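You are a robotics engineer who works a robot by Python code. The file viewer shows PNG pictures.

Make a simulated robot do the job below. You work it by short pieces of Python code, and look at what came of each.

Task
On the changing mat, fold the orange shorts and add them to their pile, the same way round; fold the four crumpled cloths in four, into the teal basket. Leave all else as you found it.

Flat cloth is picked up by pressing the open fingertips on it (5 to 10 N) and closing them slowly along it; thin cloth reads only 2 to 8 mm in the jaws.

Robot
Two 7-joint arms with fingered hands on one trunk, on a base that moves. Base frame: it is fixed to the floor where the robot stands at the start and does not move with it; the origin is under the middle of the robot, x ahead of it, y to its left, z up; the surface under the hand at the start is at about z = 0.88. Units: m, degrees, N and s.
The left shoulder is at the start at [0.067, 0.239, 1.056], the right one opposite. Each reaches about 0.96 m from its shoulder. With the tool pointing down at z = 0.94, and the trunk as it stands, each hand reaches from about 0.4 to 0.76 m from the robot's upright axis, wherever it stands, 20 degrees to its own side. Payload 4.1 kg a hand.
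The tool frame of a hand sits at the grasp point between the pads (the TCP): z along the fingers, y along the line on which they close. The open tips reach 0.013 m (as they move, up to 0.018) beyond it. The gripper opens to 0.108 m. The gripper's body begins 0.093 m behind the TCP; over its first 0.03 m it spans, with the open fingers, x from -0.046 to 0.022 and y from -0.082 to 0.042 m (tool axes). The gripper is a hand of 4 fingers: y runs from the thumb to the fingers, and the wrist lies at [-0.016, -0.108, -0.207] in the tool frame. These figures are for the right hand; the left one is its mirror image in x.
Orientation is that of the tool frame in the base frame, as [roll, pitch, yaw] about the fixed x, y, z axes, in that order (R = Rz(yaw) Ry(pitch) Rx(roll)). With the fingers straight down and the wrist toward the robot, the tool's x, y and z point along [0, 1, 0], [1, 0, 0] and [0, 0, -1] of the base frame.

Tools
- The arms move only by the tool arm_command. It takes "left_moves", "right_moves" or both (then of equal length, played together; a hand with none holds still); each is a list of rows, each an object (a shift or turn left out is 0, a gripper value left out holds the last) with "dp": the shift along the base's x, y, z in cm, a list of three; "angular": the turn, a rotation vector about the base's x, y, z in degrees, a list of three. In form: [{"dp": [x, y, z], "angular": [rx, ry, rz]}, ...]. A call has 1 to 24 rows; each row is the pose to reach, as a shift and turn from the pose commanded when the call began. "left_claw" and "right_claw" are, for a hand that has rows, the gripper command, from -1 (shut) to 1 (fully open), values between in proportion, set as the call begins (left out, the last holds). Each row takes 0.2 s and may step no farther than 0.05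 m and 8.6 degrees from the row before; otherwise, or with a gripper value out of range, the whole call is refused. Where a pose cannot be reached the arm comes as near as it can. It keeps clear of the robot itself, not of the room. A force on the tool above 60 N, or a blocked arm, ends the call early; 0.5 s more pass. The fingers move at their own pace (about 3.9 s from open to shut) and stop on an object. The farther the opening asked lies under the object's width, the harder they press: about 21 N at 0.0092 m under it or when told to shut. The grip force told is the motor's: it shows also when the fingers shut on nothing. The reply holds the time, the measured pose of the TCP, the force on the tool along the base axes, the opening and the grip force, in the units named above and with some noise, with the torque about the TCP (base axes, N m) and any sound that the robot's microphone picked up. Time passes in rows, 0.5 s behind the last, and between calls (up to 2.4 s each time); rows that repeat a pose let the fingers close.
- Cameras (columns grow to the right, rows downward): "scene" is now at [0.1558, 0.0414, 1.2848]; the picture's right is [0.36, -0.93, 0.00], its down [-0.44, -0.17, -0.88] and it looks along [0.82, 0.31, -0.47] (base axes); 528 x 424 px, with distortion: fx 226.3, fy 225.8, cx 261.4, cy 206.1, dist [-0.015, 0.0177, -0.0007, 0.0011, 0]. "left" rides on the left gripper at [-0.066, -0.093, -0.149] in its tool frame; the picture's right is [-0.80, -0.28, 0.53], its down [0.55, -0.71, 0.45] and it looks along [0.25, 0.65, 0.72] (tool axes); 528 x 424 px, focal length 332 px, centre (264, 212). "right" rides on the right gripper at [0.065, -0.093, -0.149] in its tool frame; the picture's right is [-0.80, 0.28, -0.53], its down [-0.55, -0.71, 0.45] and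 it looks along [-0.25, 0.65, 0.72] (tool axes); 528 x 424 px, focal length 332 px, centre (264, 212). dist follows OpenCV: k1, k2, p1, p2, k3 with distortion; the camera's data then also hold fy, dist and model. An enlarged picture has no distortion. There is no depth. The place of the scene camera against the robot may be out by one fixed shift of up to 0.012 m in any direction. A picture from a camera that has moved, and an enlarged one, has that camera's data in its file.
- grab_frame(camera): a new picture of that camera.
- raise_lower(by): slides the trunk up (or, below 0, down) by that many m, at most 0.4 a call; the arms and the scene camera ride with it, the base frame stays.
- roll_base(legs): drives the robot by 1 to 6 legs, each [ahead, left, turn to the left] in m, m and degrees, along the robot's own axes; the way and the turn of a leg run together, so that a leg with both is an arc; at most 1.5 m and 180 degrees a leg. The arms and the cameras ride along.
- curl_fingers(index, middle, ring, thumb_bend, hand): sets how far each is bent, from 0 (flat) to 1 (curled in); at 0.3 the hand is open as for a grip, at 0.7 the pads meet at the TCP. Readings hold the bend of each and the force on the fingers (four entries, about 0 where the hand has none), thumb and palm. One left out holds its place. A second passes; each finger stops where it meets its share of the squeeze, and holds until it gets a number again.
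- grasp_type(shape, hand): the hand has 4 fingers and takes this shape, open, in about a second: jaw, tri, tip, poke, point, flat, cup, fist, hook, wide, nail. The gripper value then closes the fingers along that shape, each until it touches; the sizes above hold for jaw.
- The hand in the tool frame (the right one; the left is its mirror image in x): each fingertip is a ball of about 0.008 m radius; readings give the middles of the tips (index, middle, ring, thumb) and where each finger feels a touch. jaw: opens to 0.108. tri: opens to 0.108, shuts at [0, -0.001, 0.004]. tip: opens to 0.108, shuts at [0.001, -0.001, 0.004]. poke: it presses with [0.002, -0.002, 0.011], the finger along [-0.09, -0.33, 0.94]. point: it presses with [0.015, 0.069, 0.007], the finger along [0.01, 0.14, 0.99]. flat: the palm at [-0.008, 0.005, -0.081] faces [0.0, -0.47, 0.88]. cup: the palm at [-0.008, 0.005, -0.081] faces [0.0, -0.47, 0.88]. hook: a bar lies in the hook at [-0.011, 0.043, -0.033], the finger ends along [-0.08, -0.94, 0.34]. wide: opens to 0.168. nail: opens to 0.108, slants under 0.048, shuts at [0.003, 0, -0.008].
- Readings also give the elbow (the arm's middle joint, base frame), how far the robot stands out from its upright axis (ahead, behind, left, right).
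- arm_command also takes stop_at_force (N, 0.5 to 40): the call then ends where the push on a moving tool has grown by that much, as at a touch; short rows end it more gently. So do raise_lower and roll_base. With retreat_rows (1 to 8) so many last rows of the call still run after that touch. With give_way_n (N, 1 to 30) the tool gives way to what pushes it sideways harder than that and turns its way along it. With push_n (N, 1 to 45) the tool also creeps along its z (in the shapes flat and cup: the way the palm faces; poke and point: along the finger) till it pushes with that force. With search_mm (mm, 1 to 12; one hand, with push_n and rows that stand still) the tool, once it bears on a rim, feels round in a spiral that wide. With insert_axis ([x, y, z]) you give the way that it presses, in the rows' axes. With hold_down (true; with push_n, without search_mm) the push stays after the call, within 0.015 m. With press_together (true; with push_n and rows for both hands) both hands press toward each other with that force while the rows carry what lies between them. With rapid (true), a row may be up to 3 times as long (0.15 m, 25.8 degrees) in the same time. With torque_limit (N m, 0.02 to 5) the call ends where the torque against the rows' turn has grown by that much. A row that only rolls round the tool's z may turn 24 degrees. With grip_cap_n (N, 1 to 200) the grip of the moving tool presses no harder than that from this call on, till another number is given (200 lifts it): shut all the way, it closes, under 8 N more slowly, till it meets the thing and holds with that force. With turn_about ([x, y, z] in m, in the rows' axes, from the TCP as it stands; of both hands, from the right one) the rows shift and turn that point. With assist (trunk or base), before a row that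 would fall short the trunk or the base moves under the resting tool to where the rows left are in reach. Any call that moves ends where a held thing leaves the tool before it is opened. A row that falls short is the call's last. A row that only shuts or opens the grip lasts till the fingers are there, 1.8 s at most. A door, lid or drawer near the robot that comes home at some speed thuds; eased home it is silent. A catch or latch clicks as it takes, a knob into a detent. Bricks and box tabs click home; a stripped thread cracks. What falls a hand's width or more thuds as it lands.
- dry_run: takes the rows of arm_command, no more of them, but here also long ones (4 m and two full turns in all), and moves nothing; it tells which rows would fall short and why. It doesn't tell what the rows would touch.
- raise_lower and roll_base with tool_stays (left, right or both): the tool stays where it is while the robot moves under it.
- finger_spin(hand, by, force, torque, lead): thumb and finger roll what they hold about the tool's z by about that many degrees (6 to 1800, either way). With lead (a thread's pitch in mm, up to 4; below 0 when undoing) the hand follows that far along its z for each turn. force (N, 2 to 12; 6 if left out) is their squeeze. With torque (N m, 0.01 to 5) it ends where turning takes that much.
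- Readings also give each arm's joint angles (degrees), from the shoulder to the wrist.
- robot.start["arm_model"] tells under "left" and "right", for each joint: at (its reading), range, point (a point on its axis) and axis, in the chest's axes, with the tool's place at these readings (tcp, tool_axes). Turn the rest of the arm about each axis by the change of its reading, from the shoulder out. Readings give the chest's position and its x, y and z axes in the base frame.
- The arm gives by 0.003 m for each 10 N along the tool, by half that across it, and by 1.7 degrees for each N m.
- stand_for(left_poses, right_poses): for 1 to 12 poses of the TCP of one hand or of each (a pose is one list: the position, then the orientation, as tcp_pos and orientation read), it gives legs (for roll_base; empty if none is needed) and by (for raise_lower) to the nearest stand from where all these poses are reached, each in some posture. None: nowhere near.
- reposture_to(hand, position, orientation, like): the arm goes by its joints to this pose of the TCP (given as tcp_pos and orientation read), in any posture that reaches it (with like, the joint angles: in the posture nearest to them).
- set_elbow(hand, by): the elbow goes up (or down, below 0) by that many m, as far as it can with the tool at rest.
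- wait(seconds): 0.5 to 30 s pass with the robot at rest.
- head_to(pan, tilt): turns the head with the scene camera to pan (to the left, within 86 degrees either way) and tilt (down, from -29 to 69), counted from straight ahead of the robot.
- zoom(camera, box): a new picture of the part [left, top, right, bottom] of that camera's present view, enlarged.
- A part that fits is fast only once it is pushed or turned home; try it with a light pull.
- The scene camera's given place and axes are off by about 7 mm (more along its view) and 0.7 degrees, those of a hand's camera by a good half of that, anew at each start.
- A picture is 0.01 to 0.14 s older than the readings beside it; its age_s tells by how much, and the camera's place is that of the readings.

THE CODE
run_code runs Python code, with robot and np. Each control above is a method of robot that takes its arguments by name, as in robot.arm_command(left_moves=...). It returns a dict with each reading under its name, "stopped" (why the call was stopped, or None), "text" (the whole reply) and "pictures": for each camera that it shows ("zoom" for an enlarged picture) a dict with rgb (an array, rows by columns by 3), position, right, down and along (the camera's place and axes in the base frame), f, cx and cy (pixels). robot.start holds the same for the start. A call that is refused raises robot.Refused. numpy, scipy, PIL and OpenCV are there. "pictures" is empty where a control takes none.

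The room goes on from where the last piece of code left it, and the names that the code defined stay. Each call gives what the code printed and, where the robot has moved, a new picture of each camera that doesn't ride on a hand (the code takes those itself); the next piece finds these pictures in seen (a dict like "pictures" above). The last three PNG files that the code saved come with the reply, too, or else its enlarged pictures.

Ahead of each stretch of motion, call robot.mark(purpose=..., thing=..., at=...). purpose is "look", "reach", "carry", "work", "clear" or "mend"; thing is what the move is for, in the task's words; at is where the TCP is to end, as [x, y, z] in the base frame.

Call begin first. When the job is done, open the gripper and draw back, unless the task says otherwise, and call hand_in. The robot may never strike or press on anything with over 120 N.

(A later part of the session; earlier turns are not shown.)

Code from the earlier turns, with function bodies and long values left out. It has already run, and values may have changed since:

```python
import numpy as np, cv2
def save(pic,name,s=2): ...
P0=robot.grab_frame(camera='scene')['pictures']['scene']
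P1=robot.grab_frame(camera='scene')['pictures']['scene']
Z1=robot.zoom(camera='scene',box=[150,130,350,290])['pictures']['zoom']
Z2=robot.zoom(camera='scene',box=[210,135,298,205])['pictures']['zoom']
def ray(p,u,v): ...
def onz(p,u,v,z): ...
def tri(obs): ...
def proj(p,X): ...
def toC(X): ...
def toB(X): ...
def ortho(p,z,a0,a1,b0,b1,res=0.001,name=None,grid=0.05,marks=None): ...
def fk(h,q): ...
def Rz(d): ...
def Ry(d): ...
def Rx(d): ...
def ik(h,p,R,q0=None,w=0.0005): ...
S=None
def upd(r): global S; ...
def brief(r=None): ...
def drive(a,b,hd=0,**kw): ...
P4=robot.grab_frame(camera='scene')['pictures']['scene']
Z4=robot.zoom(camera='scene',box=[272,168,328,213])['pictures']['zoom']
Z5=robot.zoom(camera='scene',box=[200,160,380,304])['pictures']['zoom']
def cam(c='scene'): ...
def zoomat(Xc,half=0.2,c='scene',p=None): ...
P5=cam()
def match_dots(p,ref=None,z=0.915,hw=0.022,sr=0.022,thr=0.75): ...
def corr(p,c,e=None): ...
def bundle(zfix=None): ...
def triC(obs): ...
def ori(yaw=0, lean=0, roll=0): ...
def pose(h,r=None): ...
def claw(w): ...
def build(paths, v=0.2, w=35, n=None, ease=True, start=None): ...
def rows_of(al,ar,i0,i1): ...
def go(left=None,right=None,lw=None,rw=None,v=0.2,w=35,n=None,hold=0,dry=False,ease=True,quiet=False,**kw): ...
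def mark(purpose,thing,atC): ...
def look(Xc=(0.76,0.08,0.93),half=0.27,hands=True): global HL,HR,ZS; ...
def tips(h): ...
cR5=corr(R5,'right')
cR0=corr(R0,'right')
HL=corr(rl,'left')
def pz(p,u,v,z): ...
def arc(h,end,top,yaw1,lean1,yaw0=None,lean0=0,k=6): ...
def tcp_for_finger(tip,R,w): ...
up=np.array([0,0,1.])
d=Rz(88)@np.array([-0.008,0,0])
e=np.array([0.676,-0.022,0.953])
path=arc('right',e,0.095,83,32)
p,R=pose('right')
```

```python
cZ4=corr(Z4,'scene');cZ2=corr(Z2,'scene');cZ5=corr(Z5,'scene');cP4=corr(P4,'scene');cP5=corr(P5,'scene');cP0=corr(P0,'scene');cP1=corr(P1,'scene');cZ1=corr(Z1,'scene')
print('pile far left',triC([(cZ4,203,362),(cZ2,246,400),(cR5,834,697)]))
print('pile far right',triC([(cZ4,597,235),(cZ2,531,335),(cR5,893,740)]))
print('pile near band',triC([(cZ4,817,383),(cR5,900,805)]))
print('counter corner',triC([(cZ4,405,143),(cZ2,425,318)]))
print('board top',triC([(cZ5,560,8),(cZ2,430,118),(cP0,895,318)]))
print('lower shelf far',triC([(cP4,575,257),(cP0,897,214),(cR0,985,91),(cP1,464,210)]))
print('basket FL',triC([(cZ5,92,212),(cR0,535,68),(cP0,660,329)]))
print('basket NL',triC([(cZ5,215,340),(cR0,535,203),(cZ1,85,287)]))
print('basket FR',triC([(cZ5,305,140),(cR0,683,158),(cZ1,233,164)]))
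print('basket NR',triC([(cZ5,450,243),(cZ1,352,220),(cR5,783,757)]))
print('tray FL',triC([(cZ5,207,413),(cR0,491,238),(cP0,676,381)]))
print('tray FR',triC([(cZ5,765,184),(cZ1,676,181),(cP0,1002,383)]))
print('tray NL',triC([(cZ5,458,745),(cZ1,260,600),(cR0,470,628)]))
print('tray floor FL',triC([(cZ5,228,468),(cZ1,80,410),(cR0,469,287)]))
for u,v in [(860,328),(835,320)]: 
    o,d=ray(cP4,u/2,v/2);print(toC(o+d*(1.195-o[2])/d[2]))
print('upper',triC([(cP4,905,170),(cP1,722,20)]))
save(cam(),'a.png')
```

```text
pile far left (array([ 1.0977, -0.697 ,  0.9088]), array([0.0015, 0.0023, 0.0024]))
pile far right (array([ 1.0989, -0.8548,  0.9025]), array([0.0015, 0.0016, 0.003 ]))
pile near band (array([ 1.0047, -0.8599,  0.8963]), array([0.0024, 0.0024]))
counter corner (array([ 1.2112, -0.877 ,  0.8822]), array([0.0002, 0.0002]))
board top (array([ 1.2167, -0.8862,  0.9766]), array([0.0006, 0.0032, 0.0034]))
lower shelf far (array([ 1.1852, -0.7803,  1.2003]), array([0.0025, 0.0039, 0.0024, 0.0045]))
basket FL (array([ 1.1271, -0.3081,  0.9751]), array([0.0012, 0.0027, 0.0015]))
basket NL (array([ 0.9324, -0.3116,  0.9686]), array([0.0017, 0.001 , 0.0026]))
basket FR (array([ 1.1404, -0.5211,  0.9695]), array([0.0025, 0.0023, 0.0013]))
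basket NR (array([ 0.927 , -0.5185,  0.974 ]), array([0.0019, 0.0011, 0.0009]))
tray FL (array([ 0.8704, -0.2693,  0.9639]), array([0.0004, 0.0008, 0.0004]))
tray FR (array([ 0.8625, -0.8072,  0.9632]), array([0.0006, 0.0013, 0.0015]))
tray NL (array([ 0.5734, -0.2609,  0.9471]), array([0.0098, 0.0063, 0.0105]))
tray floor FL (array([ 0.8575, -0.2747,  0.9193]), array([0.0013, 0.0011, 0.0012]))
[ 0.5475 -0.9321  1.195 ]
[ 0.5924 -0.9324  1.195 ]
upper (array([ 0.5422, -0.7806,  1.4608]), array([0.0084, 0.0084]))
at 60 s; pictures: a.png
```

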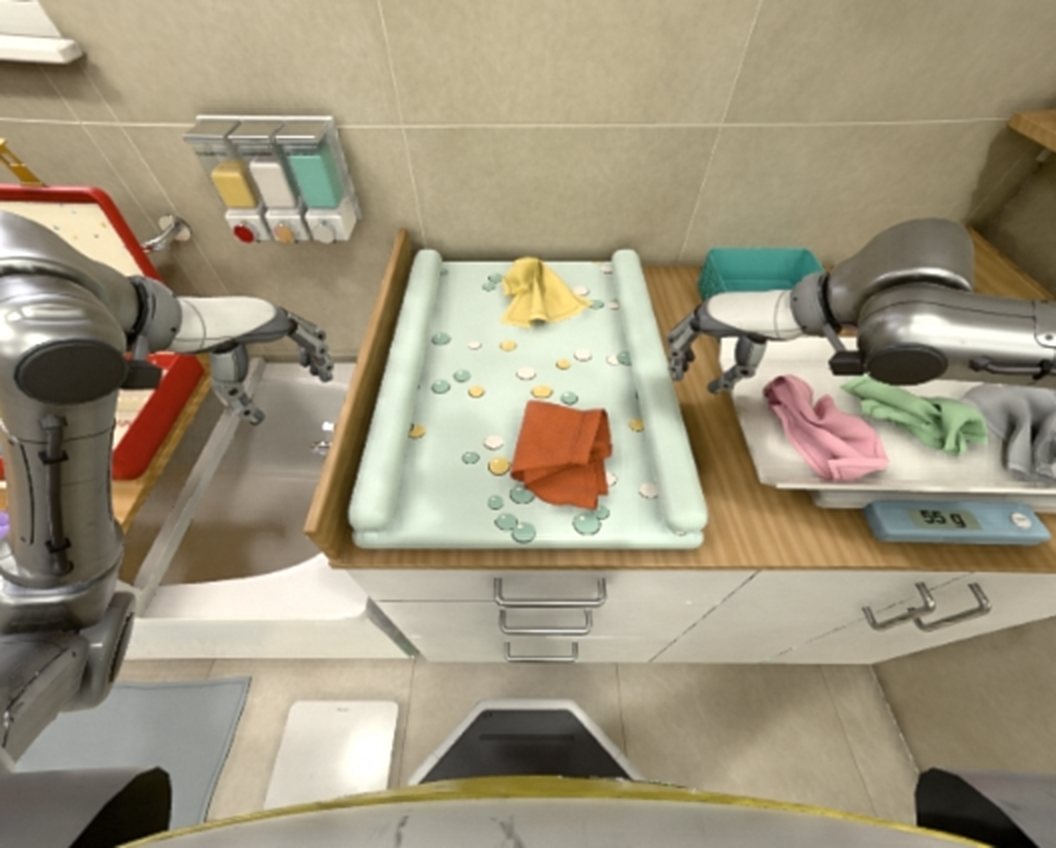

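```python
def toRobot(p,R,base):
    a0,b0,th,cz=base
    return Rz(-th)@(np.array(p)-[a0,b0,cz]),Rz(-th)@R
def fromRobot(p,base):
    a0,b0,th,cz=base
    return (Rz(th)@np.array(p).T).T+[a0,b0,cz]
print(ori(-70,25,20)[:,2])
for base in [(0.19,-0.45,-15,1.335),(0.19,-0.45,-15,1.235),(0.19,-0.48,-20,1.335),(0.19,-0.48,-20,1.235),(0.19,-0.42,-25,1.235)]:
    q=[40,40,-50,60,30,-60,30];o=[]
    for p,R in [([1.0,-0.815,1.05],ori(-68,40,15)),([1.0,-0.77,0.98],ori(-68,32,15)),([1.0,-0.71,0.935],ori(-68,25,15))]:
        q,ep,er=ik('left',*toRobot(p,R,base),q)
        o.append('%.3f %.1f q=%s'%(ep,er,q.round().astype(int)))
    print(base,o,fromRobot(fk('left',q)[2][[3,5]],base))
```

```text
[ 0.4572 -0.2562 -0.8517]
(0.19, -0.45, -15, 1.335) ['0.000 0.0 q=[ 63   3 -52  41  28  -5  13]', '0.000 0.0 q=[ 61   8 -61  42  35  -7  11]', '0.000 0.0 q=[ 59  15 -68  49  40 -11  11]'] [[ 0.6581 -0.3216  1.1558]
 [ 0.8958 -0.5533  1.0742]]
(0.19, -0.45, -15, 1.235) ['0.000 0.0 q=[ 67   9 -51  55  28 -18  18]', '0.000 0.0 q=[ 64  14 -57  58  34 -21  15]', '0.000 0.0 q=[ 62  21 -61  65  39 -25  12]'] [[ 0.6794 -0.289   1.0854]
 [ 0.8958 -0.5533  1.0742]]
(0.19, -0.48, -20, 1.335) ['0.000 0.0 q=[ 53  14 -46  58  20 -12  17]', '0.000 0.0 q=[ 52  18 -53  58  26 -14  15]', '0.000 0.0 q=[ 51  25 -59  63  32 -16  13]'] [[ 0.6692 -0.305   1.1323]
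 [ 0.8958 -0.5533  1.0742]]
(0.19, -0.48, -20, 1.235) ['0.000 0.0 q=[ 59  20 -47  69  24 -23  21]', '0.000 0.0 q=[ 57  25 -52  71  29 -25  18]', '0.000 0.0 q=[ 55  31 -56  76  36 -28  15]'] [[ 0.6923 -0.2791  1.0714]
 [ 0.8958 -0.5533  1.0742]]
(0.19, -0.42, -25, 1.235) ['0.000 0.0 q=[ 60  18 -45  63  19 -23  23]', '0.000 0.0 q=[ 57  23 -50  67  25 -26  21]', '0.000 0.0 q=[ 54  30 -53  72  31 -29  18]'] [[ 0.7039 -0.2715  1.0649]
 [ 0.8958 -0.5533  1.0742]]
at 60 s; pictures: none, as the robot has not moved
```

```python
def tcp_for_thumb(tip,R,w): return np.array(tip,float)-R@np.array([0,-(w/2+0.008),0.003])
R=ori(-78,4);W=0.04
g=tcp_for_thumb([0.646,0.114,0.9262],R,W);print(g)
Lp=[([0.63,0.19,1.04],ori(-65,2)),(g+[0,0.002,0.04],R),(g+up*0.008,R),(g,R)]
pr=[0.62,-0.17,1.12]
Rp=[([0.635,-0.16,1.105],ori(25,15)),(pr,ori(10,22)),(pr,ori(10,22)),(pr,ori(10,22))]
go(Lp,Rp,v=0.14,w=40,dry=True)
mark('reach','folded orange shorts',g)
go(Lp,Rp,lw=W,v=0.14,w=40)
look((0.66,0.06,0.93),0.16)
print(S['right_elbow'])
```

```text
[0.6518 0.0869 0.9311]
14 rows: right hand would fall short: row 12, 13, 14 (row 12: joint 3, 4 at its end (1 is at the shoulder); short by 0.003 m and 4.0 degrees; another posture of the arm reaches the last pose; with assist the robot looks for a place from which the rows are in reach)
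left fingertips at the last pose, as now bent (base frame): [[0.595, 0.272, 0.93], [0.611, 0.281, 0.93], [0.625, 0.291, 0.934], [0.56, 0.351, 0.924]]
right fingertips at the last pose, as now bent (base frame): [[0.654, 0.079, 1.124], [0.665, 0.063, 1.125], [0.672, 0.047, 1.129], [0.623, 0.049, 1.109]]
L C=[0.652  0.0892 0.9706] rpy=[  0.   -3.9 -77.9] F=[-0.2  0.5 -0.7] w=0.0408 g=0.1 ff=[0.1, 0.0, 0.0, 0.0, 0.0, 0.0] q=[ 30  22 -36 116  54 -81 -16]
R C=[ 0.6216 -0.1697  1.1178] rpy=[ -0.2 -20.5  13.6] F=[-1.1 -0.4  0.1] w=0.0291 g=0.1 ff=[0.0, 0.0, 0.0, 0.1, 0.1, 0.0] q=[ 104   86 -147  144  -21  -52  125]
base C=[0.1229 0.0805] hd=0.1 chest z=1.335 out=[0.59, 0.29, 0.42, 0.65] t=63.7
[0.516, -0.318, 1.477]
at 64 s; pictures: scene, a.png, b.png, c.png
```

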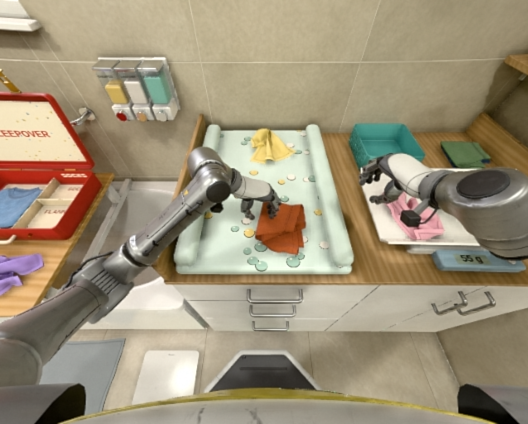

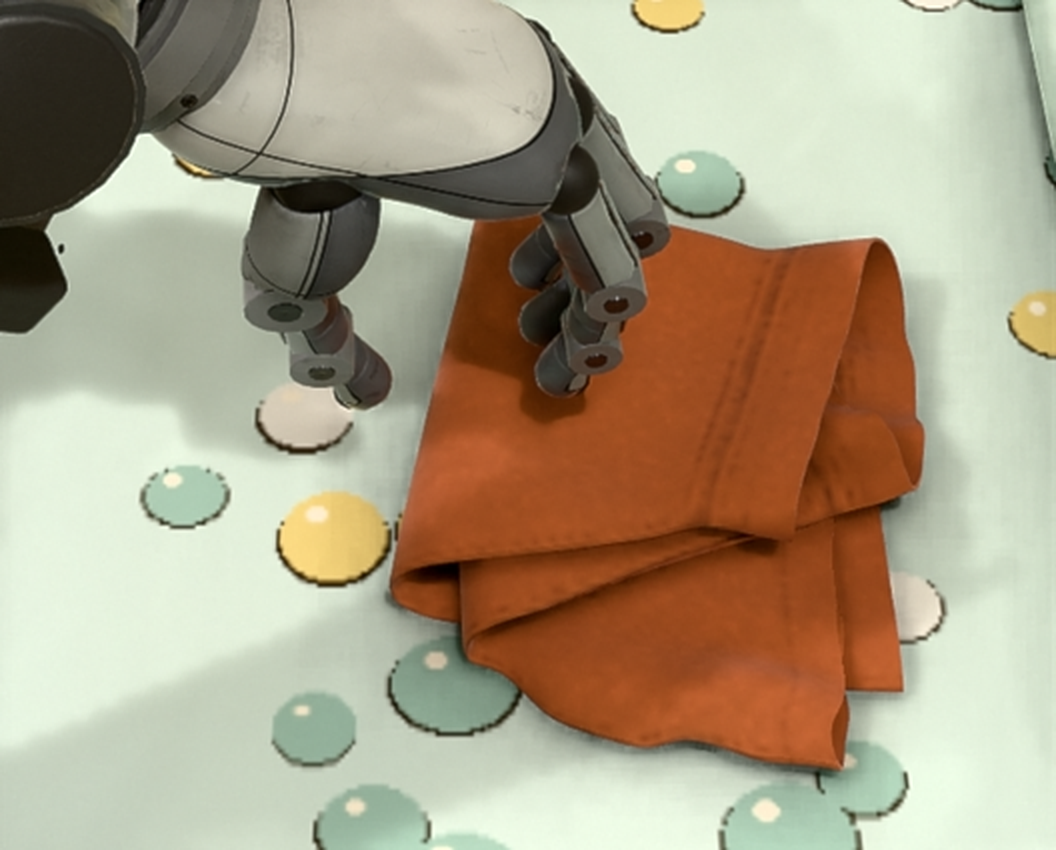

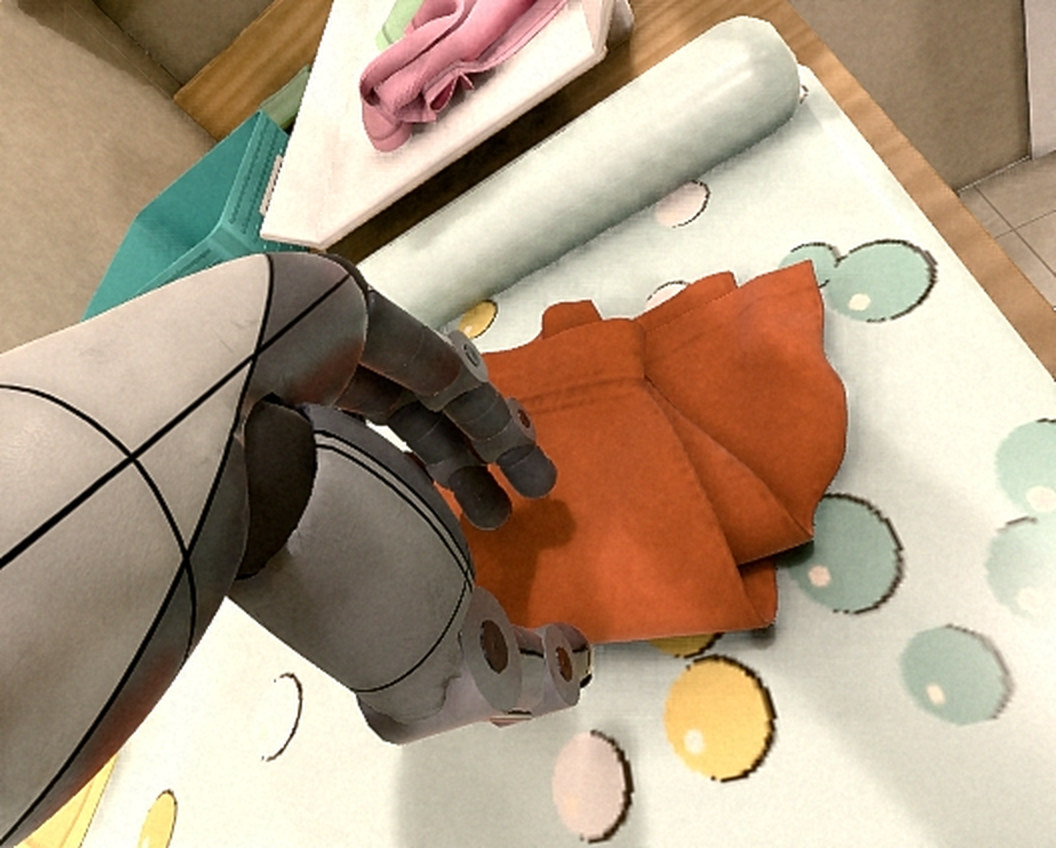

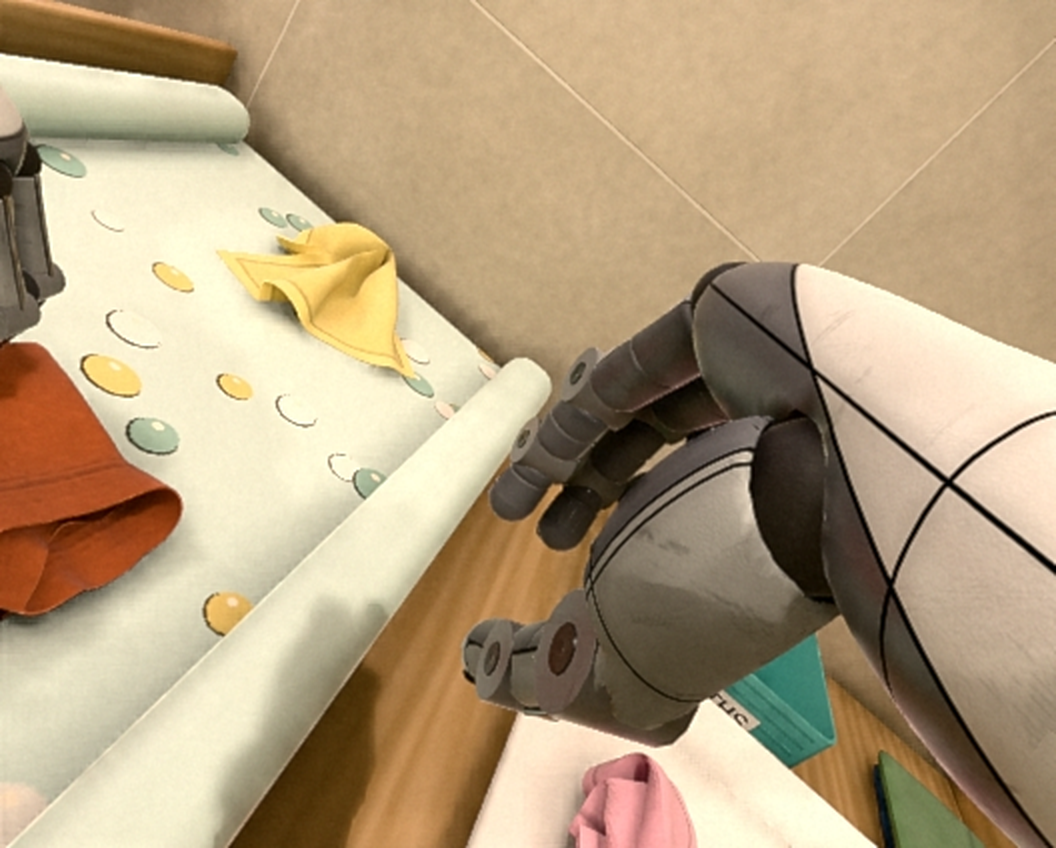

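```python
def check(left=None,right=None,v=0.2,w=35,n=None,ease=True,**kw):
    paths={h:p for h,p in [('left',left),('right',right)] if p is not None}
    out,N=build(paths,v,w,n,ease)
    idx=np.unique(np.round(np.linspace(0,N,min(N,24)+1)).astype(int))
    r=robot.dry_run(**{h+'_moves':rows_of(al[idx],ar[idx],0,len(idx)-1) for h,(al,ar) in out.items()})
    ok=r['text'].startswith('every row is in reach')
    if not ok: print('DRY',N,'rows:',r['text'].split('\n')[0][:700])
    return ok
def sgo(left=None,right=None,**kw):
    if not check(left,right,**kw): raise RuntimeError('not in reach')
    return go(left,right,**kw)
R=ori(-78,4)
sgo(left=[(g+up*0.008,R),(g,R)],v=0.06)
F=toC(S['left_ft_force'])[2]
p,R=pose('left');dz=0.0015 if F<6 else 0.0
mark('work','folded orange shorts, pinch the fold',p)
d=Rz(-78)@np.array([0.008,0,0])
go(left=[(p+d*0.15-up*dz,None),(p+d-up*dz,None)],lw=0,n=7,hold=2,ease=False)
look((0.66,0.06,0.93),0.14)
```

```text
L C=[0.6517 0.0872 0.9325] rpy=[  0.1  -4.1 -77.9] F=[-1.5  1.2  3.7] w=0.0409 g=0.0 ff=[0.1, 0.0, 0.0, 0.1, 0.0, 0.0] q=[ 27  22 -38 113  52 -77 -20]
R C=[ 0.6214 -0.1697  1.1179] rpy=[ -0.3 -20.5  13.6] F=[-1.1 -0.4  0. ] w=0.0291 g=0.1 ff=[0.0, 0.1, 0.0, 0.0, 0.1, 0.0] q=[ 104   86 -147  144  -21  -52  125]
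base C=[0.1229 0.0805] hd=0.1 chest z=1.335 out=[0.58, 0.29, 0.42, 0.65] t=65.2
L C=[0.6541 0.0803 0.9329] rpy=[  0.2  -4.3 -77.9] F=[-0.5  1.9  9.2] w=0.0046 g=20.7 ff=[0.1, 0.0, 0.1, 0.0, 0.1, 0.0] q=[ 28  21 -38 112  52 -76 -20]
R C=[ 0.6215 -0.1692  1.118 ] rpy=[ -0.3 -20.5  13.6] F=[-1.1 -0.3 -0.1] w=0.0291 g=0.0 ff=[0.1, 0.0, 0.0, 0.0, 0.0, 0.0] q=[ 104   86 -147  144  -21  -52  125]
base C=[0.1229 0.0806] hd=0.1 chest z=1.335 out=[0.59, 0.29, 0.42, 0.65] t=67.5
at 68 s; pictures: scene, a.png, b.png, c.png
```

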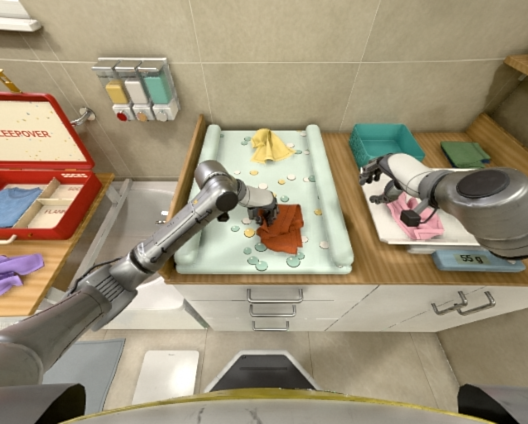

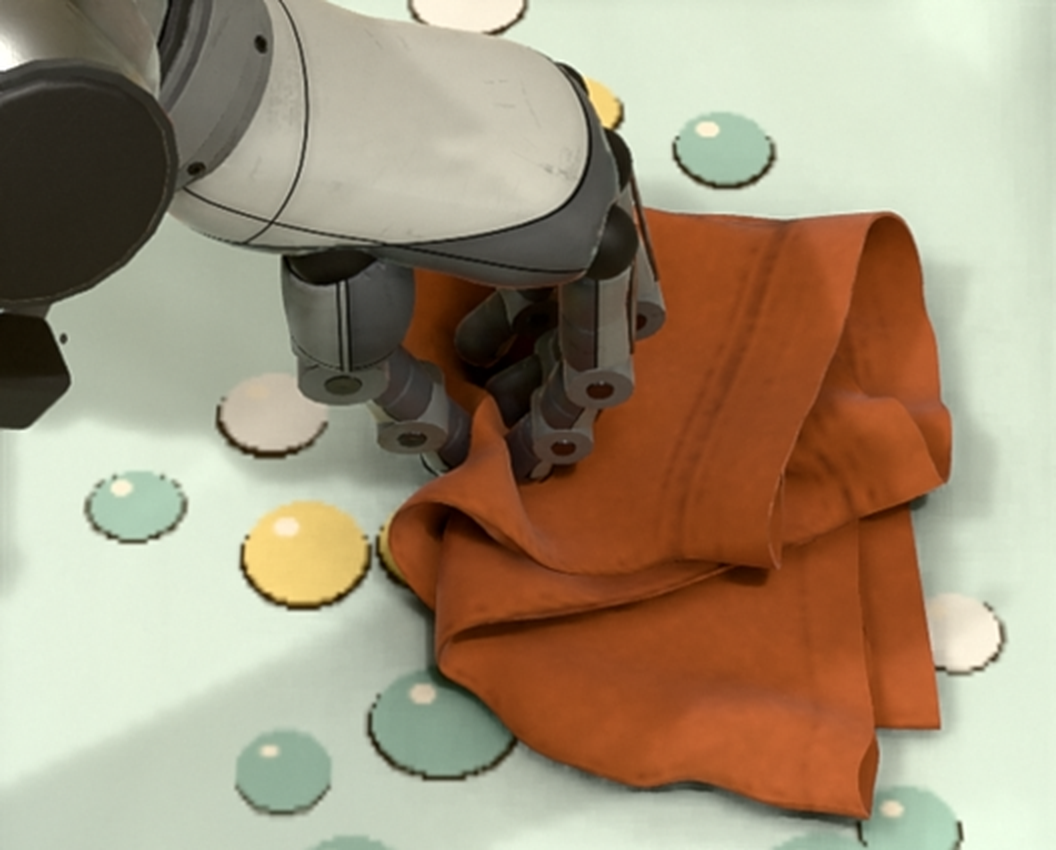

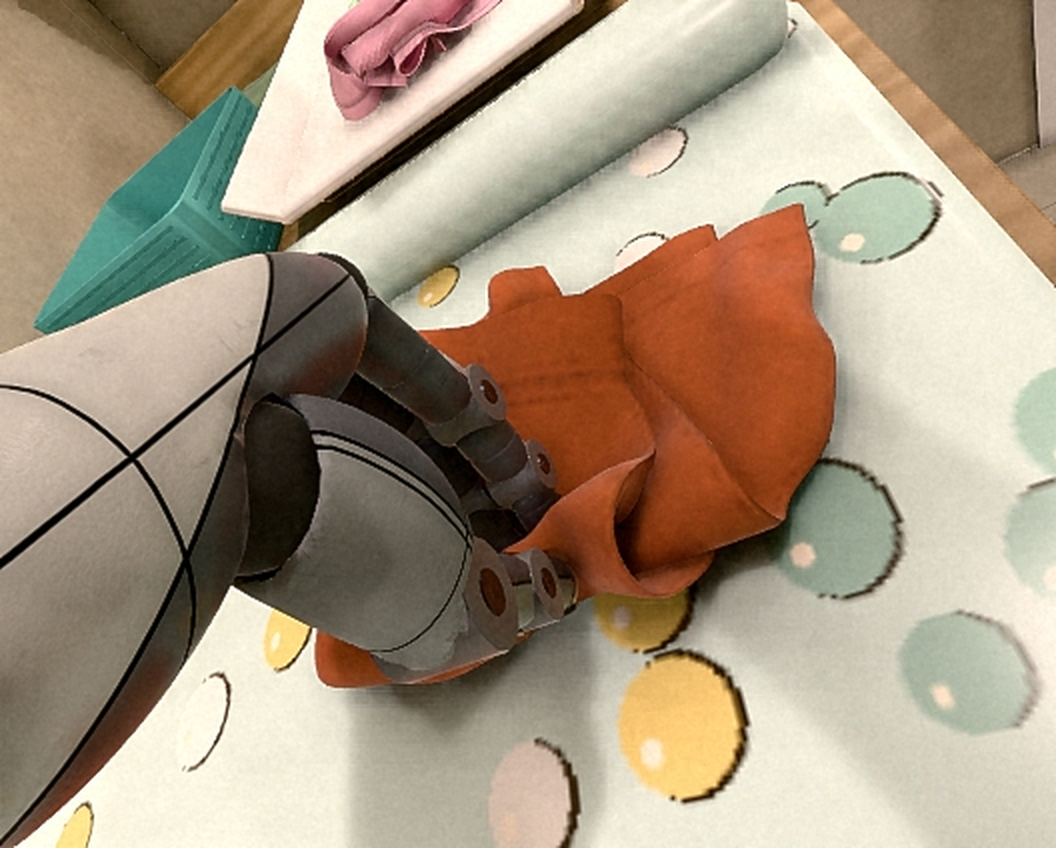

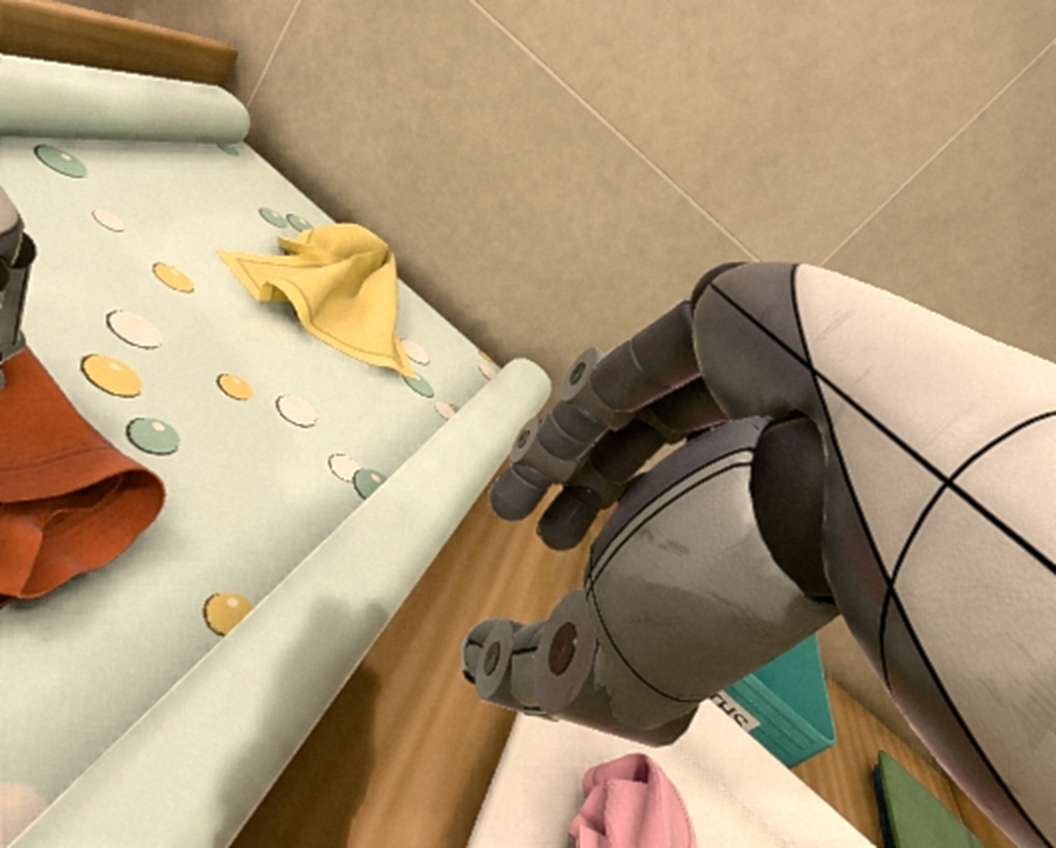

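```python
p,R=pose('left')
mark('carry','folded orange shorts',p+[0,-0.012,0.05])
sgo(left=[(p+[0,-0.003,0.02],None),(p+[0,-0.012,0.05],ori(-78,12))],v=0.07)
look((0.66,0.06,0.95),0.14)
```

```text
L C=[0.6535 0.0669 0.9797] rpy=[ -0.3 -11.9 -78.1] F=[-1.4  0.8  0. ] w=0.0022 g=20.2 ff=[0.1, 0.0, 0.1, 0.0, 0.1, 0.0] q=[ 28  21 -34 116  56 -75 -19]
R C=[ 0.622  -0.1699  1.1177] rpy=[ -0.2 -20.5  13.6] F=[-1.1 -0.7  0.1] w=0.0291 g=0.1 ff=[0.1, 0.0, 0.1, 0.1, 0.0, 0.0] q=[ 104   86 -147  144  -21  -52  125]
base C=[0.1229 0.0805] hd=0.1 chest z=1.335 out=[0.58, 0.29, 0.42, 0.65] t=69.1
at 69 s; pictures: scene, a.png, b.png, c.png
```

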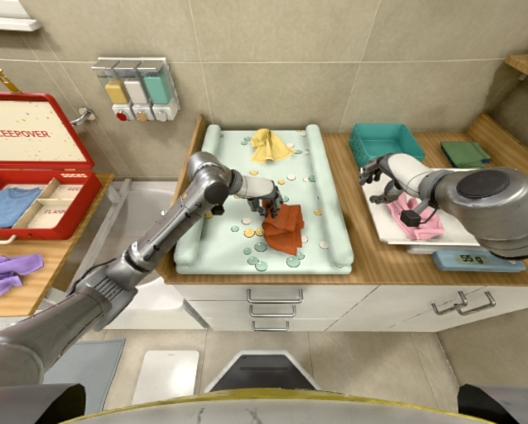

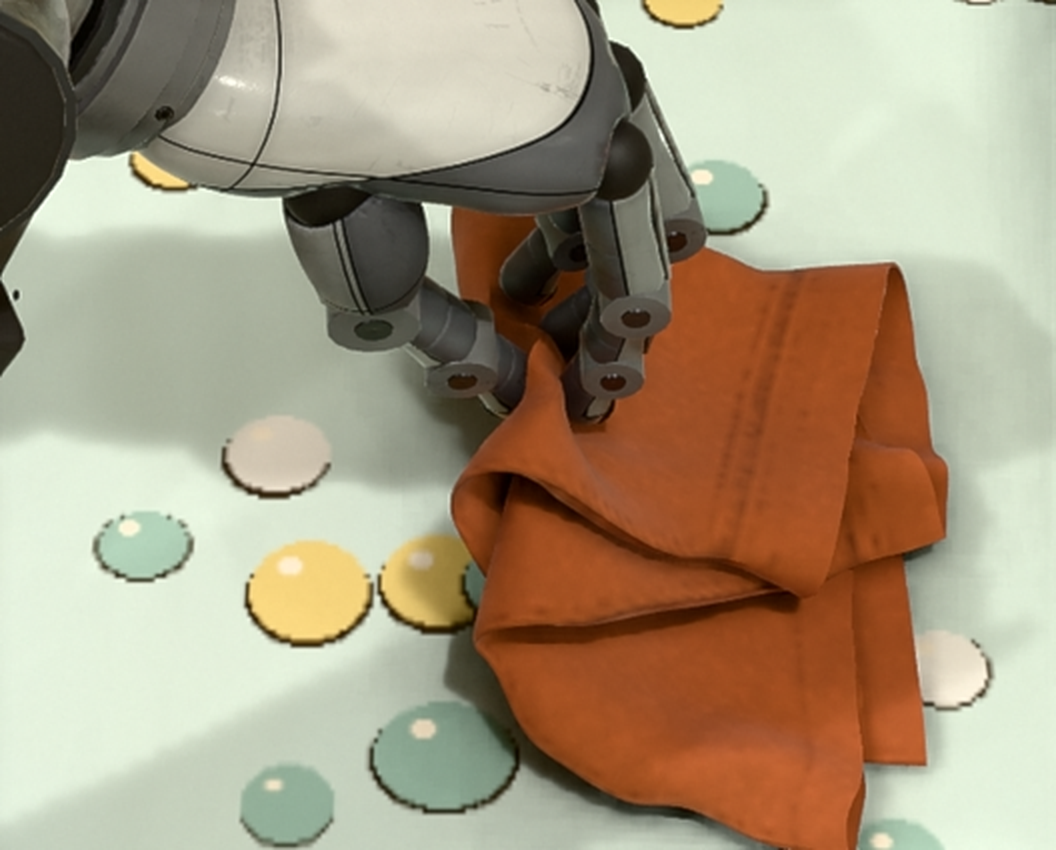

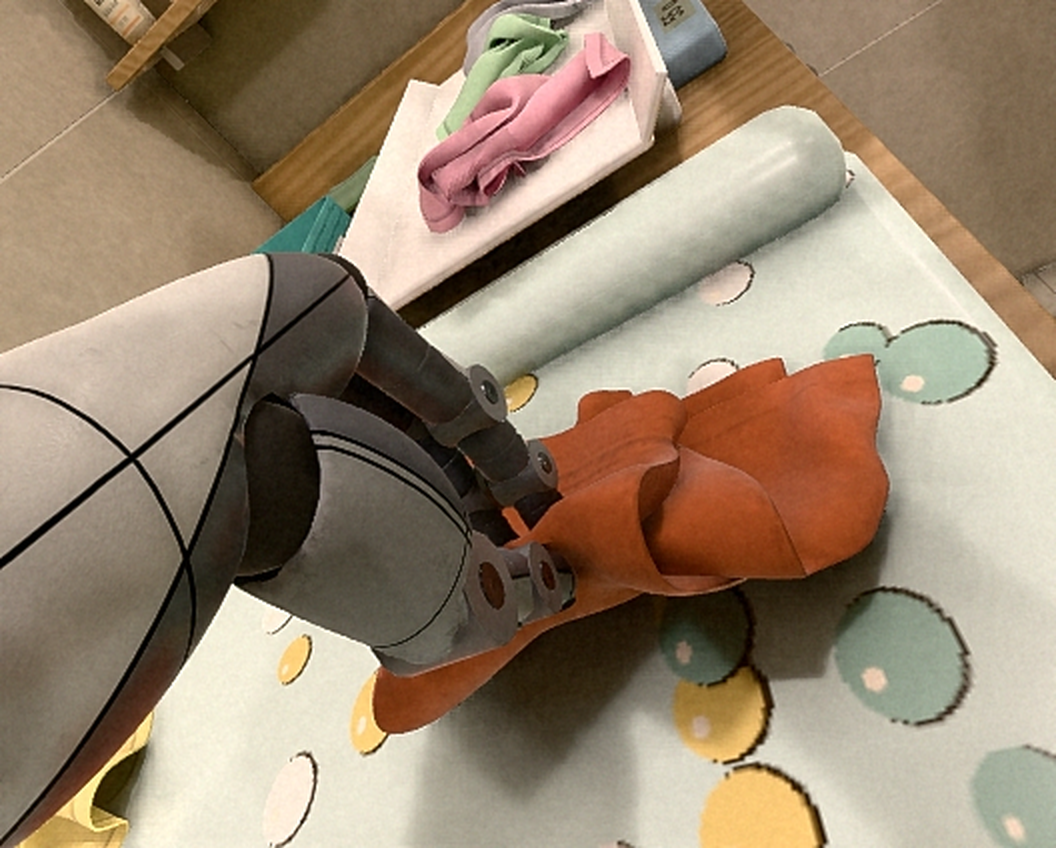

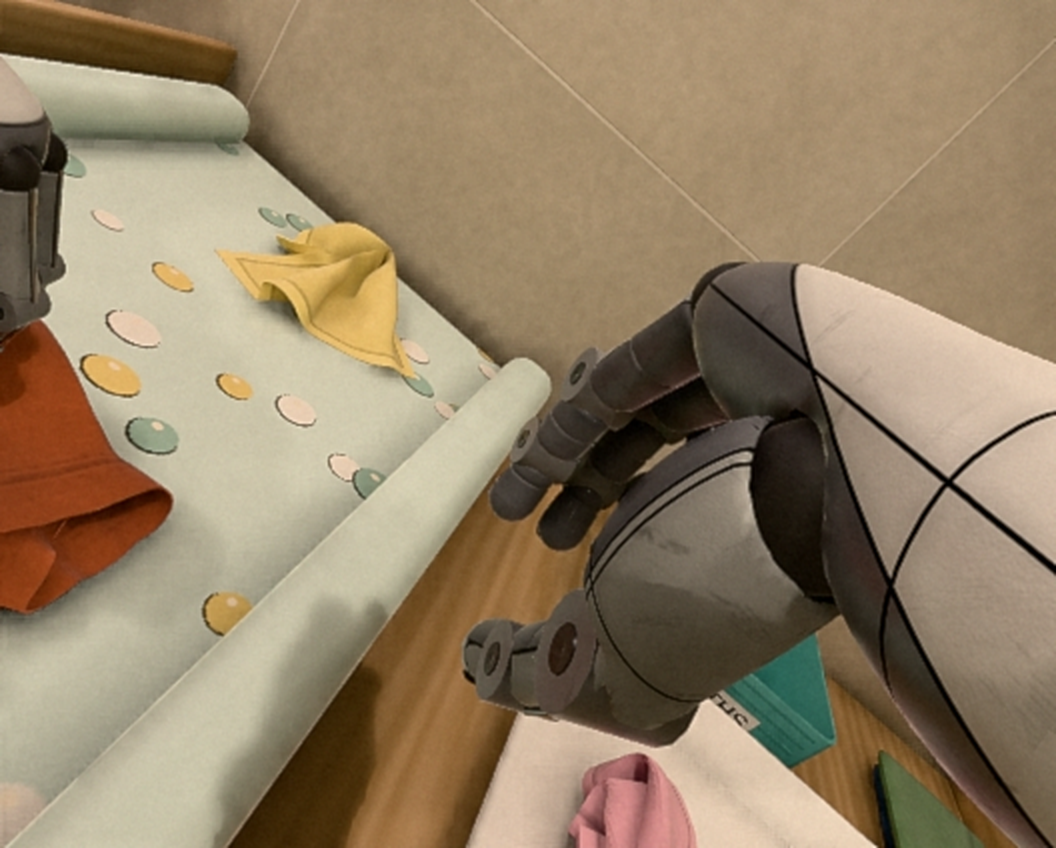

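```python
Zl=corr(robot.zoom(camera='left',box=[240,185,440,345])['pictures']['zoom'],'left');save(Zl,'a.png')
Zs=corr(zoomat((0.63,0.06,0.96),0.07),'scene');save(Zs,'b.png')
print('inner near end',triC([(ZS,478,638),(HL,805,572)]))
print('inner ridge',triC([(ZS,510,478),(HL,678,450)]))
```

```text
inner near end (array([0.5892, 0.0808, 0.9534]), array([0.0014, 0.0014]))
inner ridge (array([0.5992, 0.0738, 1.0063]), array([0.003, 0.003]))
at 69 s; pictures: a.png, b.png
```

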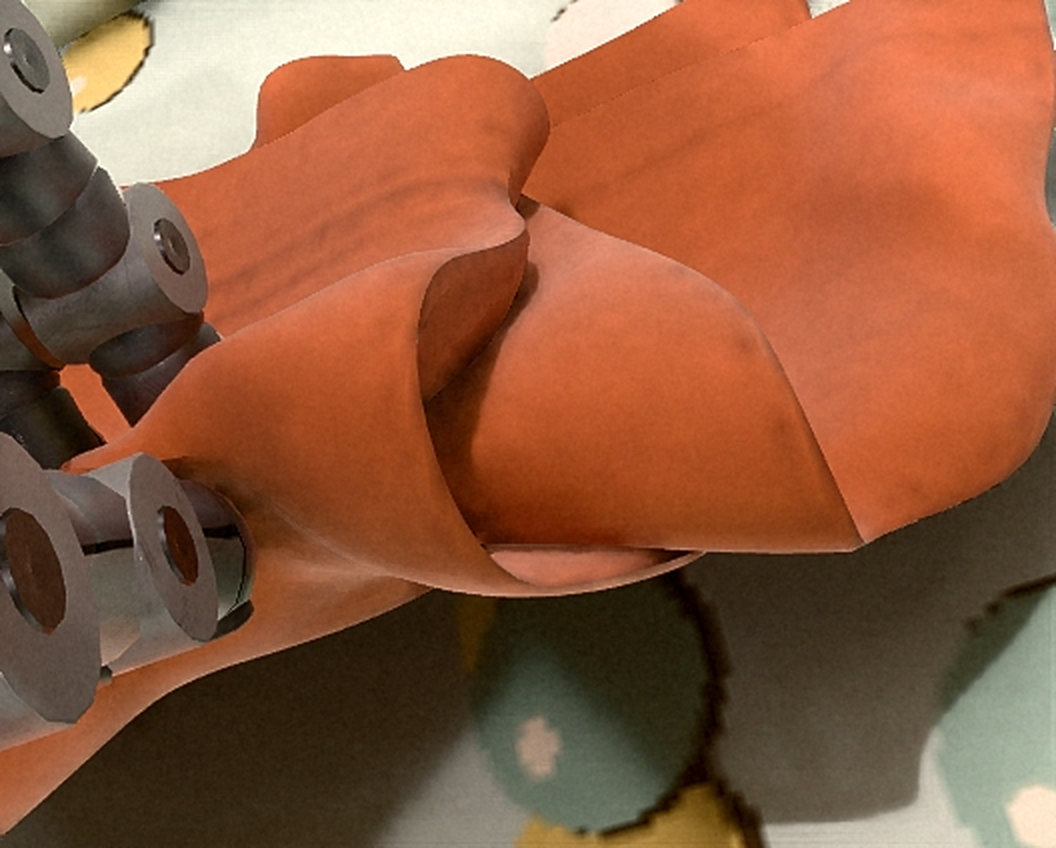

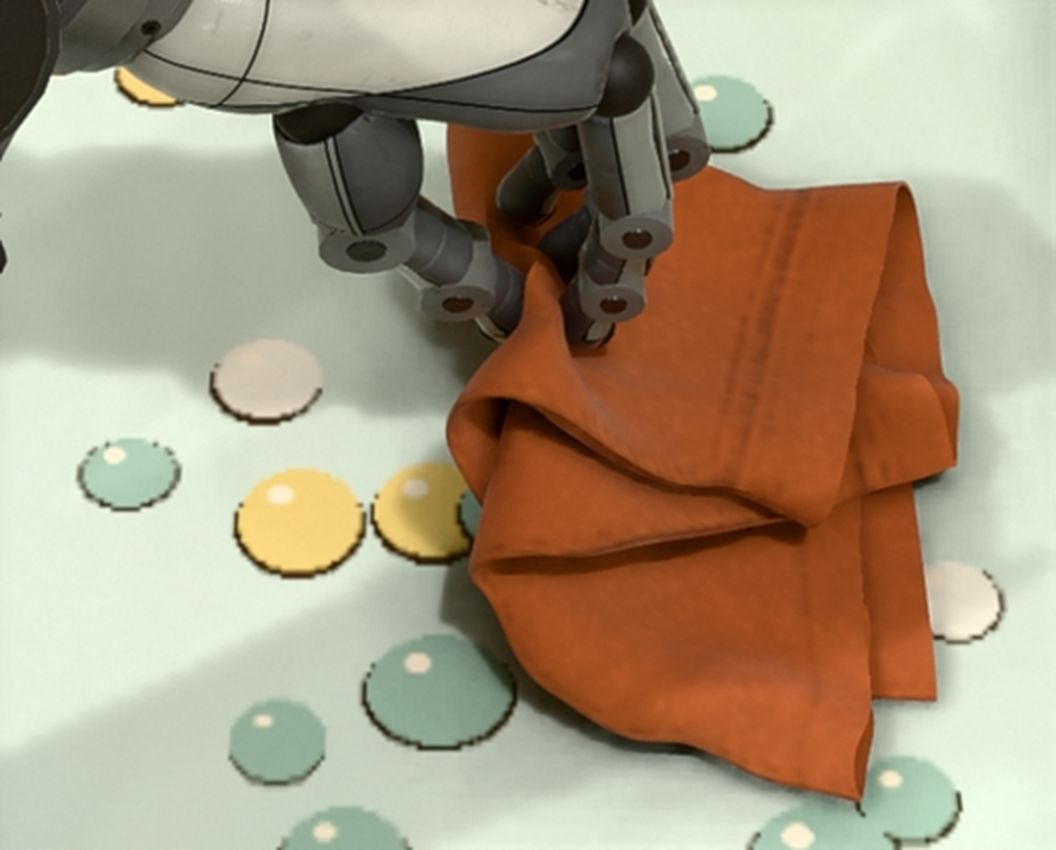

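```python
p,R=pose('left')
e=np.array([0.654,0.03,1.055])
mark('carry','folded orange shorts',e)
sgo(left=[([0.654,0.05,1.02],ori(-78,22)),(e,ori(-78,32))],v=0.08)
look((0.65,0.02,0.99),0.15)
```

```text
L C=[0.654  0.0308 1.0544] rpy=[ -0.1 -31.7 -78.1] F=[-0.8  2.2 -0.5] w=0.0008 g=20.7 ff=[0.0, 0.0, 0.0, 0.0, 0.0, 0.1] q=[ 24  17 -26 120  63 -66 -24]
R C=[ 0.622  -0.1697  1.1178] rpy=[ -0.3 -20.5  13.6] F=[-1.2 -0.7  0.1] w=0.0291 g=0.1 ff=[0.0, 0.0, 0.0, 0.0, 0.0, 0.1] q=[ 104   86 -147  144  -21  -52  125]
base C=[0.1229 0.0805] hd=0.1 chest z=1.335 out=[0.58, 0.29, 0.4, 0.65] t=71.0
at 71 s; pictures: scene, a.png, b.png, c.png
```

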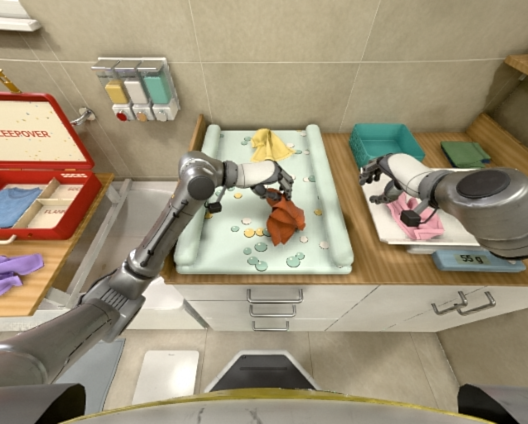

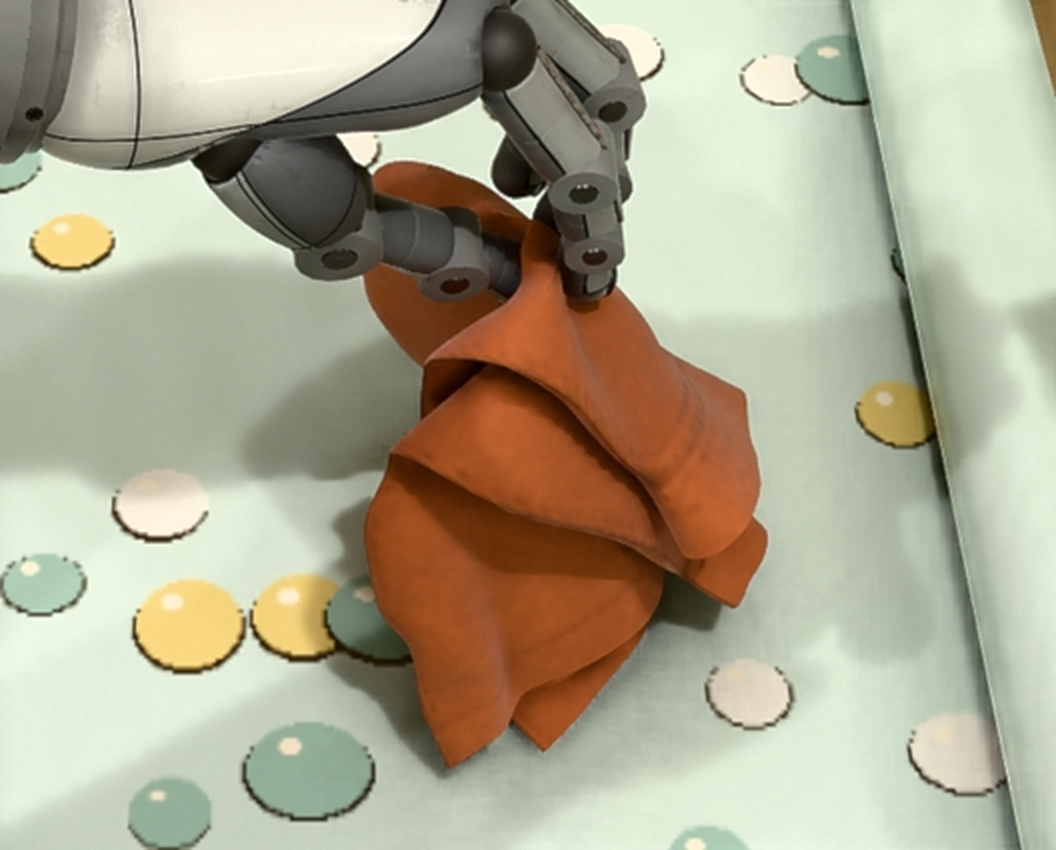

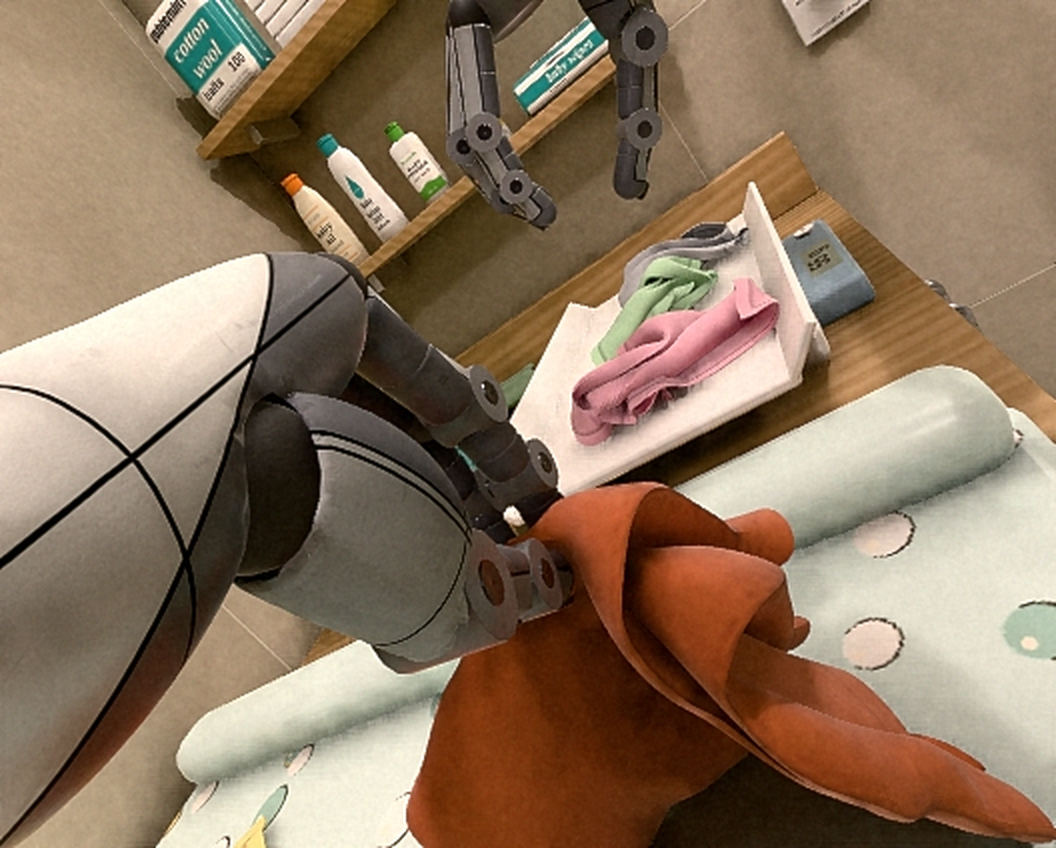

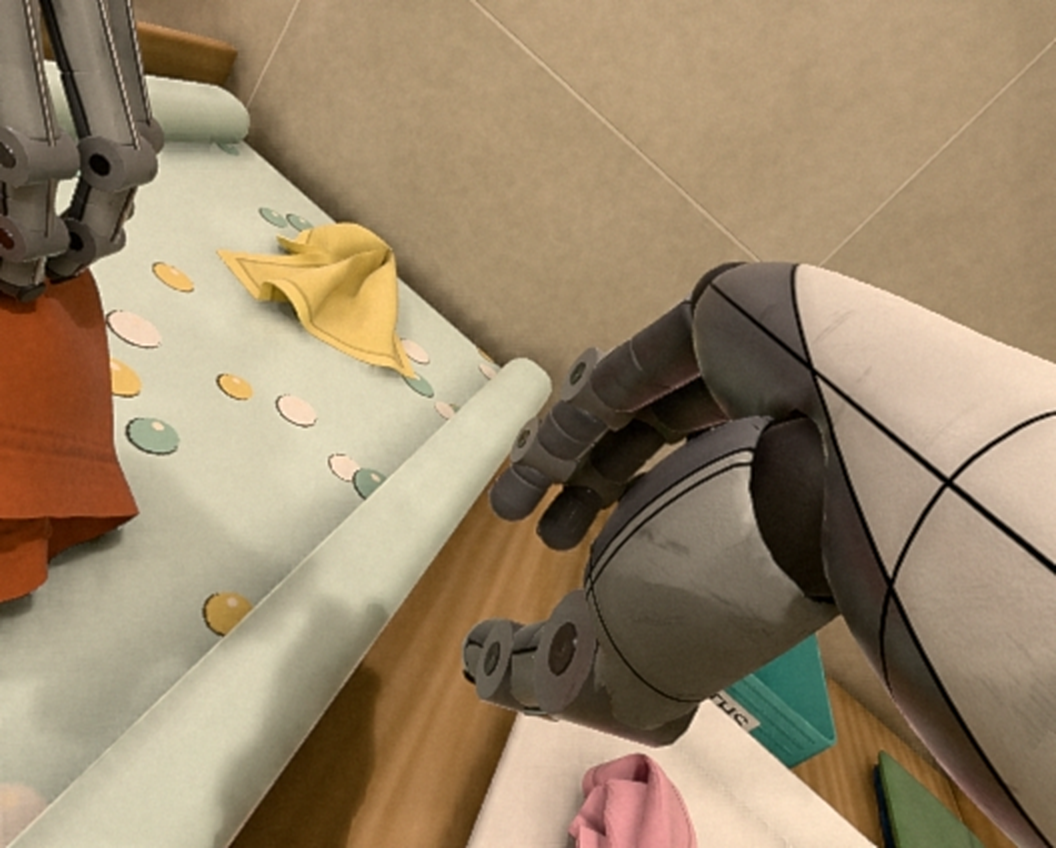

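```python
e=np.array([0.74,0.22,1.16])
mark('carry','folded orange shorts',e)
sgo(left=[([0.655,0.03,1.09],ori(-76,38)),([0.68,0.08,1.14],ori(-66,42)),(e,ori(-46,42))],v=0.13)
def base_now():
    x,y,hd=S['robot x, y, heading'];c=toC(S['chest position']);return (c[0],c[1],hd-20.7,c[2])
pT=np.array([0.62,-0.03,1.09]);RT=ori(25,35)
q,ep,er=ik('right',*toRobot(pT,RT,base_now()),[10,25,-25,130,30,-50,60]);print(q.round(),ep,er,fk('right',q)[2][[3,5]])
look((0.72,0.2,1.1),0.2)
```

```text
L C=[0.7399 0.2206 1.16  ] rpy=[  0.1 -42.5 -45.7] F=[-0.6  0.6 -0.9] w=0.0007 g=20.4 ff=[0.0, 0.1, 0.0, 0.0, 0.0, 0.0] q=[ 19  22  -4 129  52 -62  -9]
R C=[ 0.6218 -0.1694  1.1178] rpy=[ -0.3 -20.5  13.6] F=[-1.2 -0.9 -0.8] w=0.0291 g=0.1 ff=[0.1, 0.0, 0.1, 0.1, 0.0, 0.0] q=[ 104   86 -147  144  -21  -52  125]
base C=[0.1229 0.0805] hd=0.1 chest z=1.335 out=[0.66, 0.29, 0.44, 0.65] t=74.3
[ 29.  58. -68. 142. -23. -62.  79.] 3.785513916983695e-07 7.645584585873754e-05 [[ 0.2397 -0.5363 -0.181 ]
 [ 0.3157 -0.2124 -0.1373]]
at 75 s; pictures: scene, a.png, b.png, c.png
```

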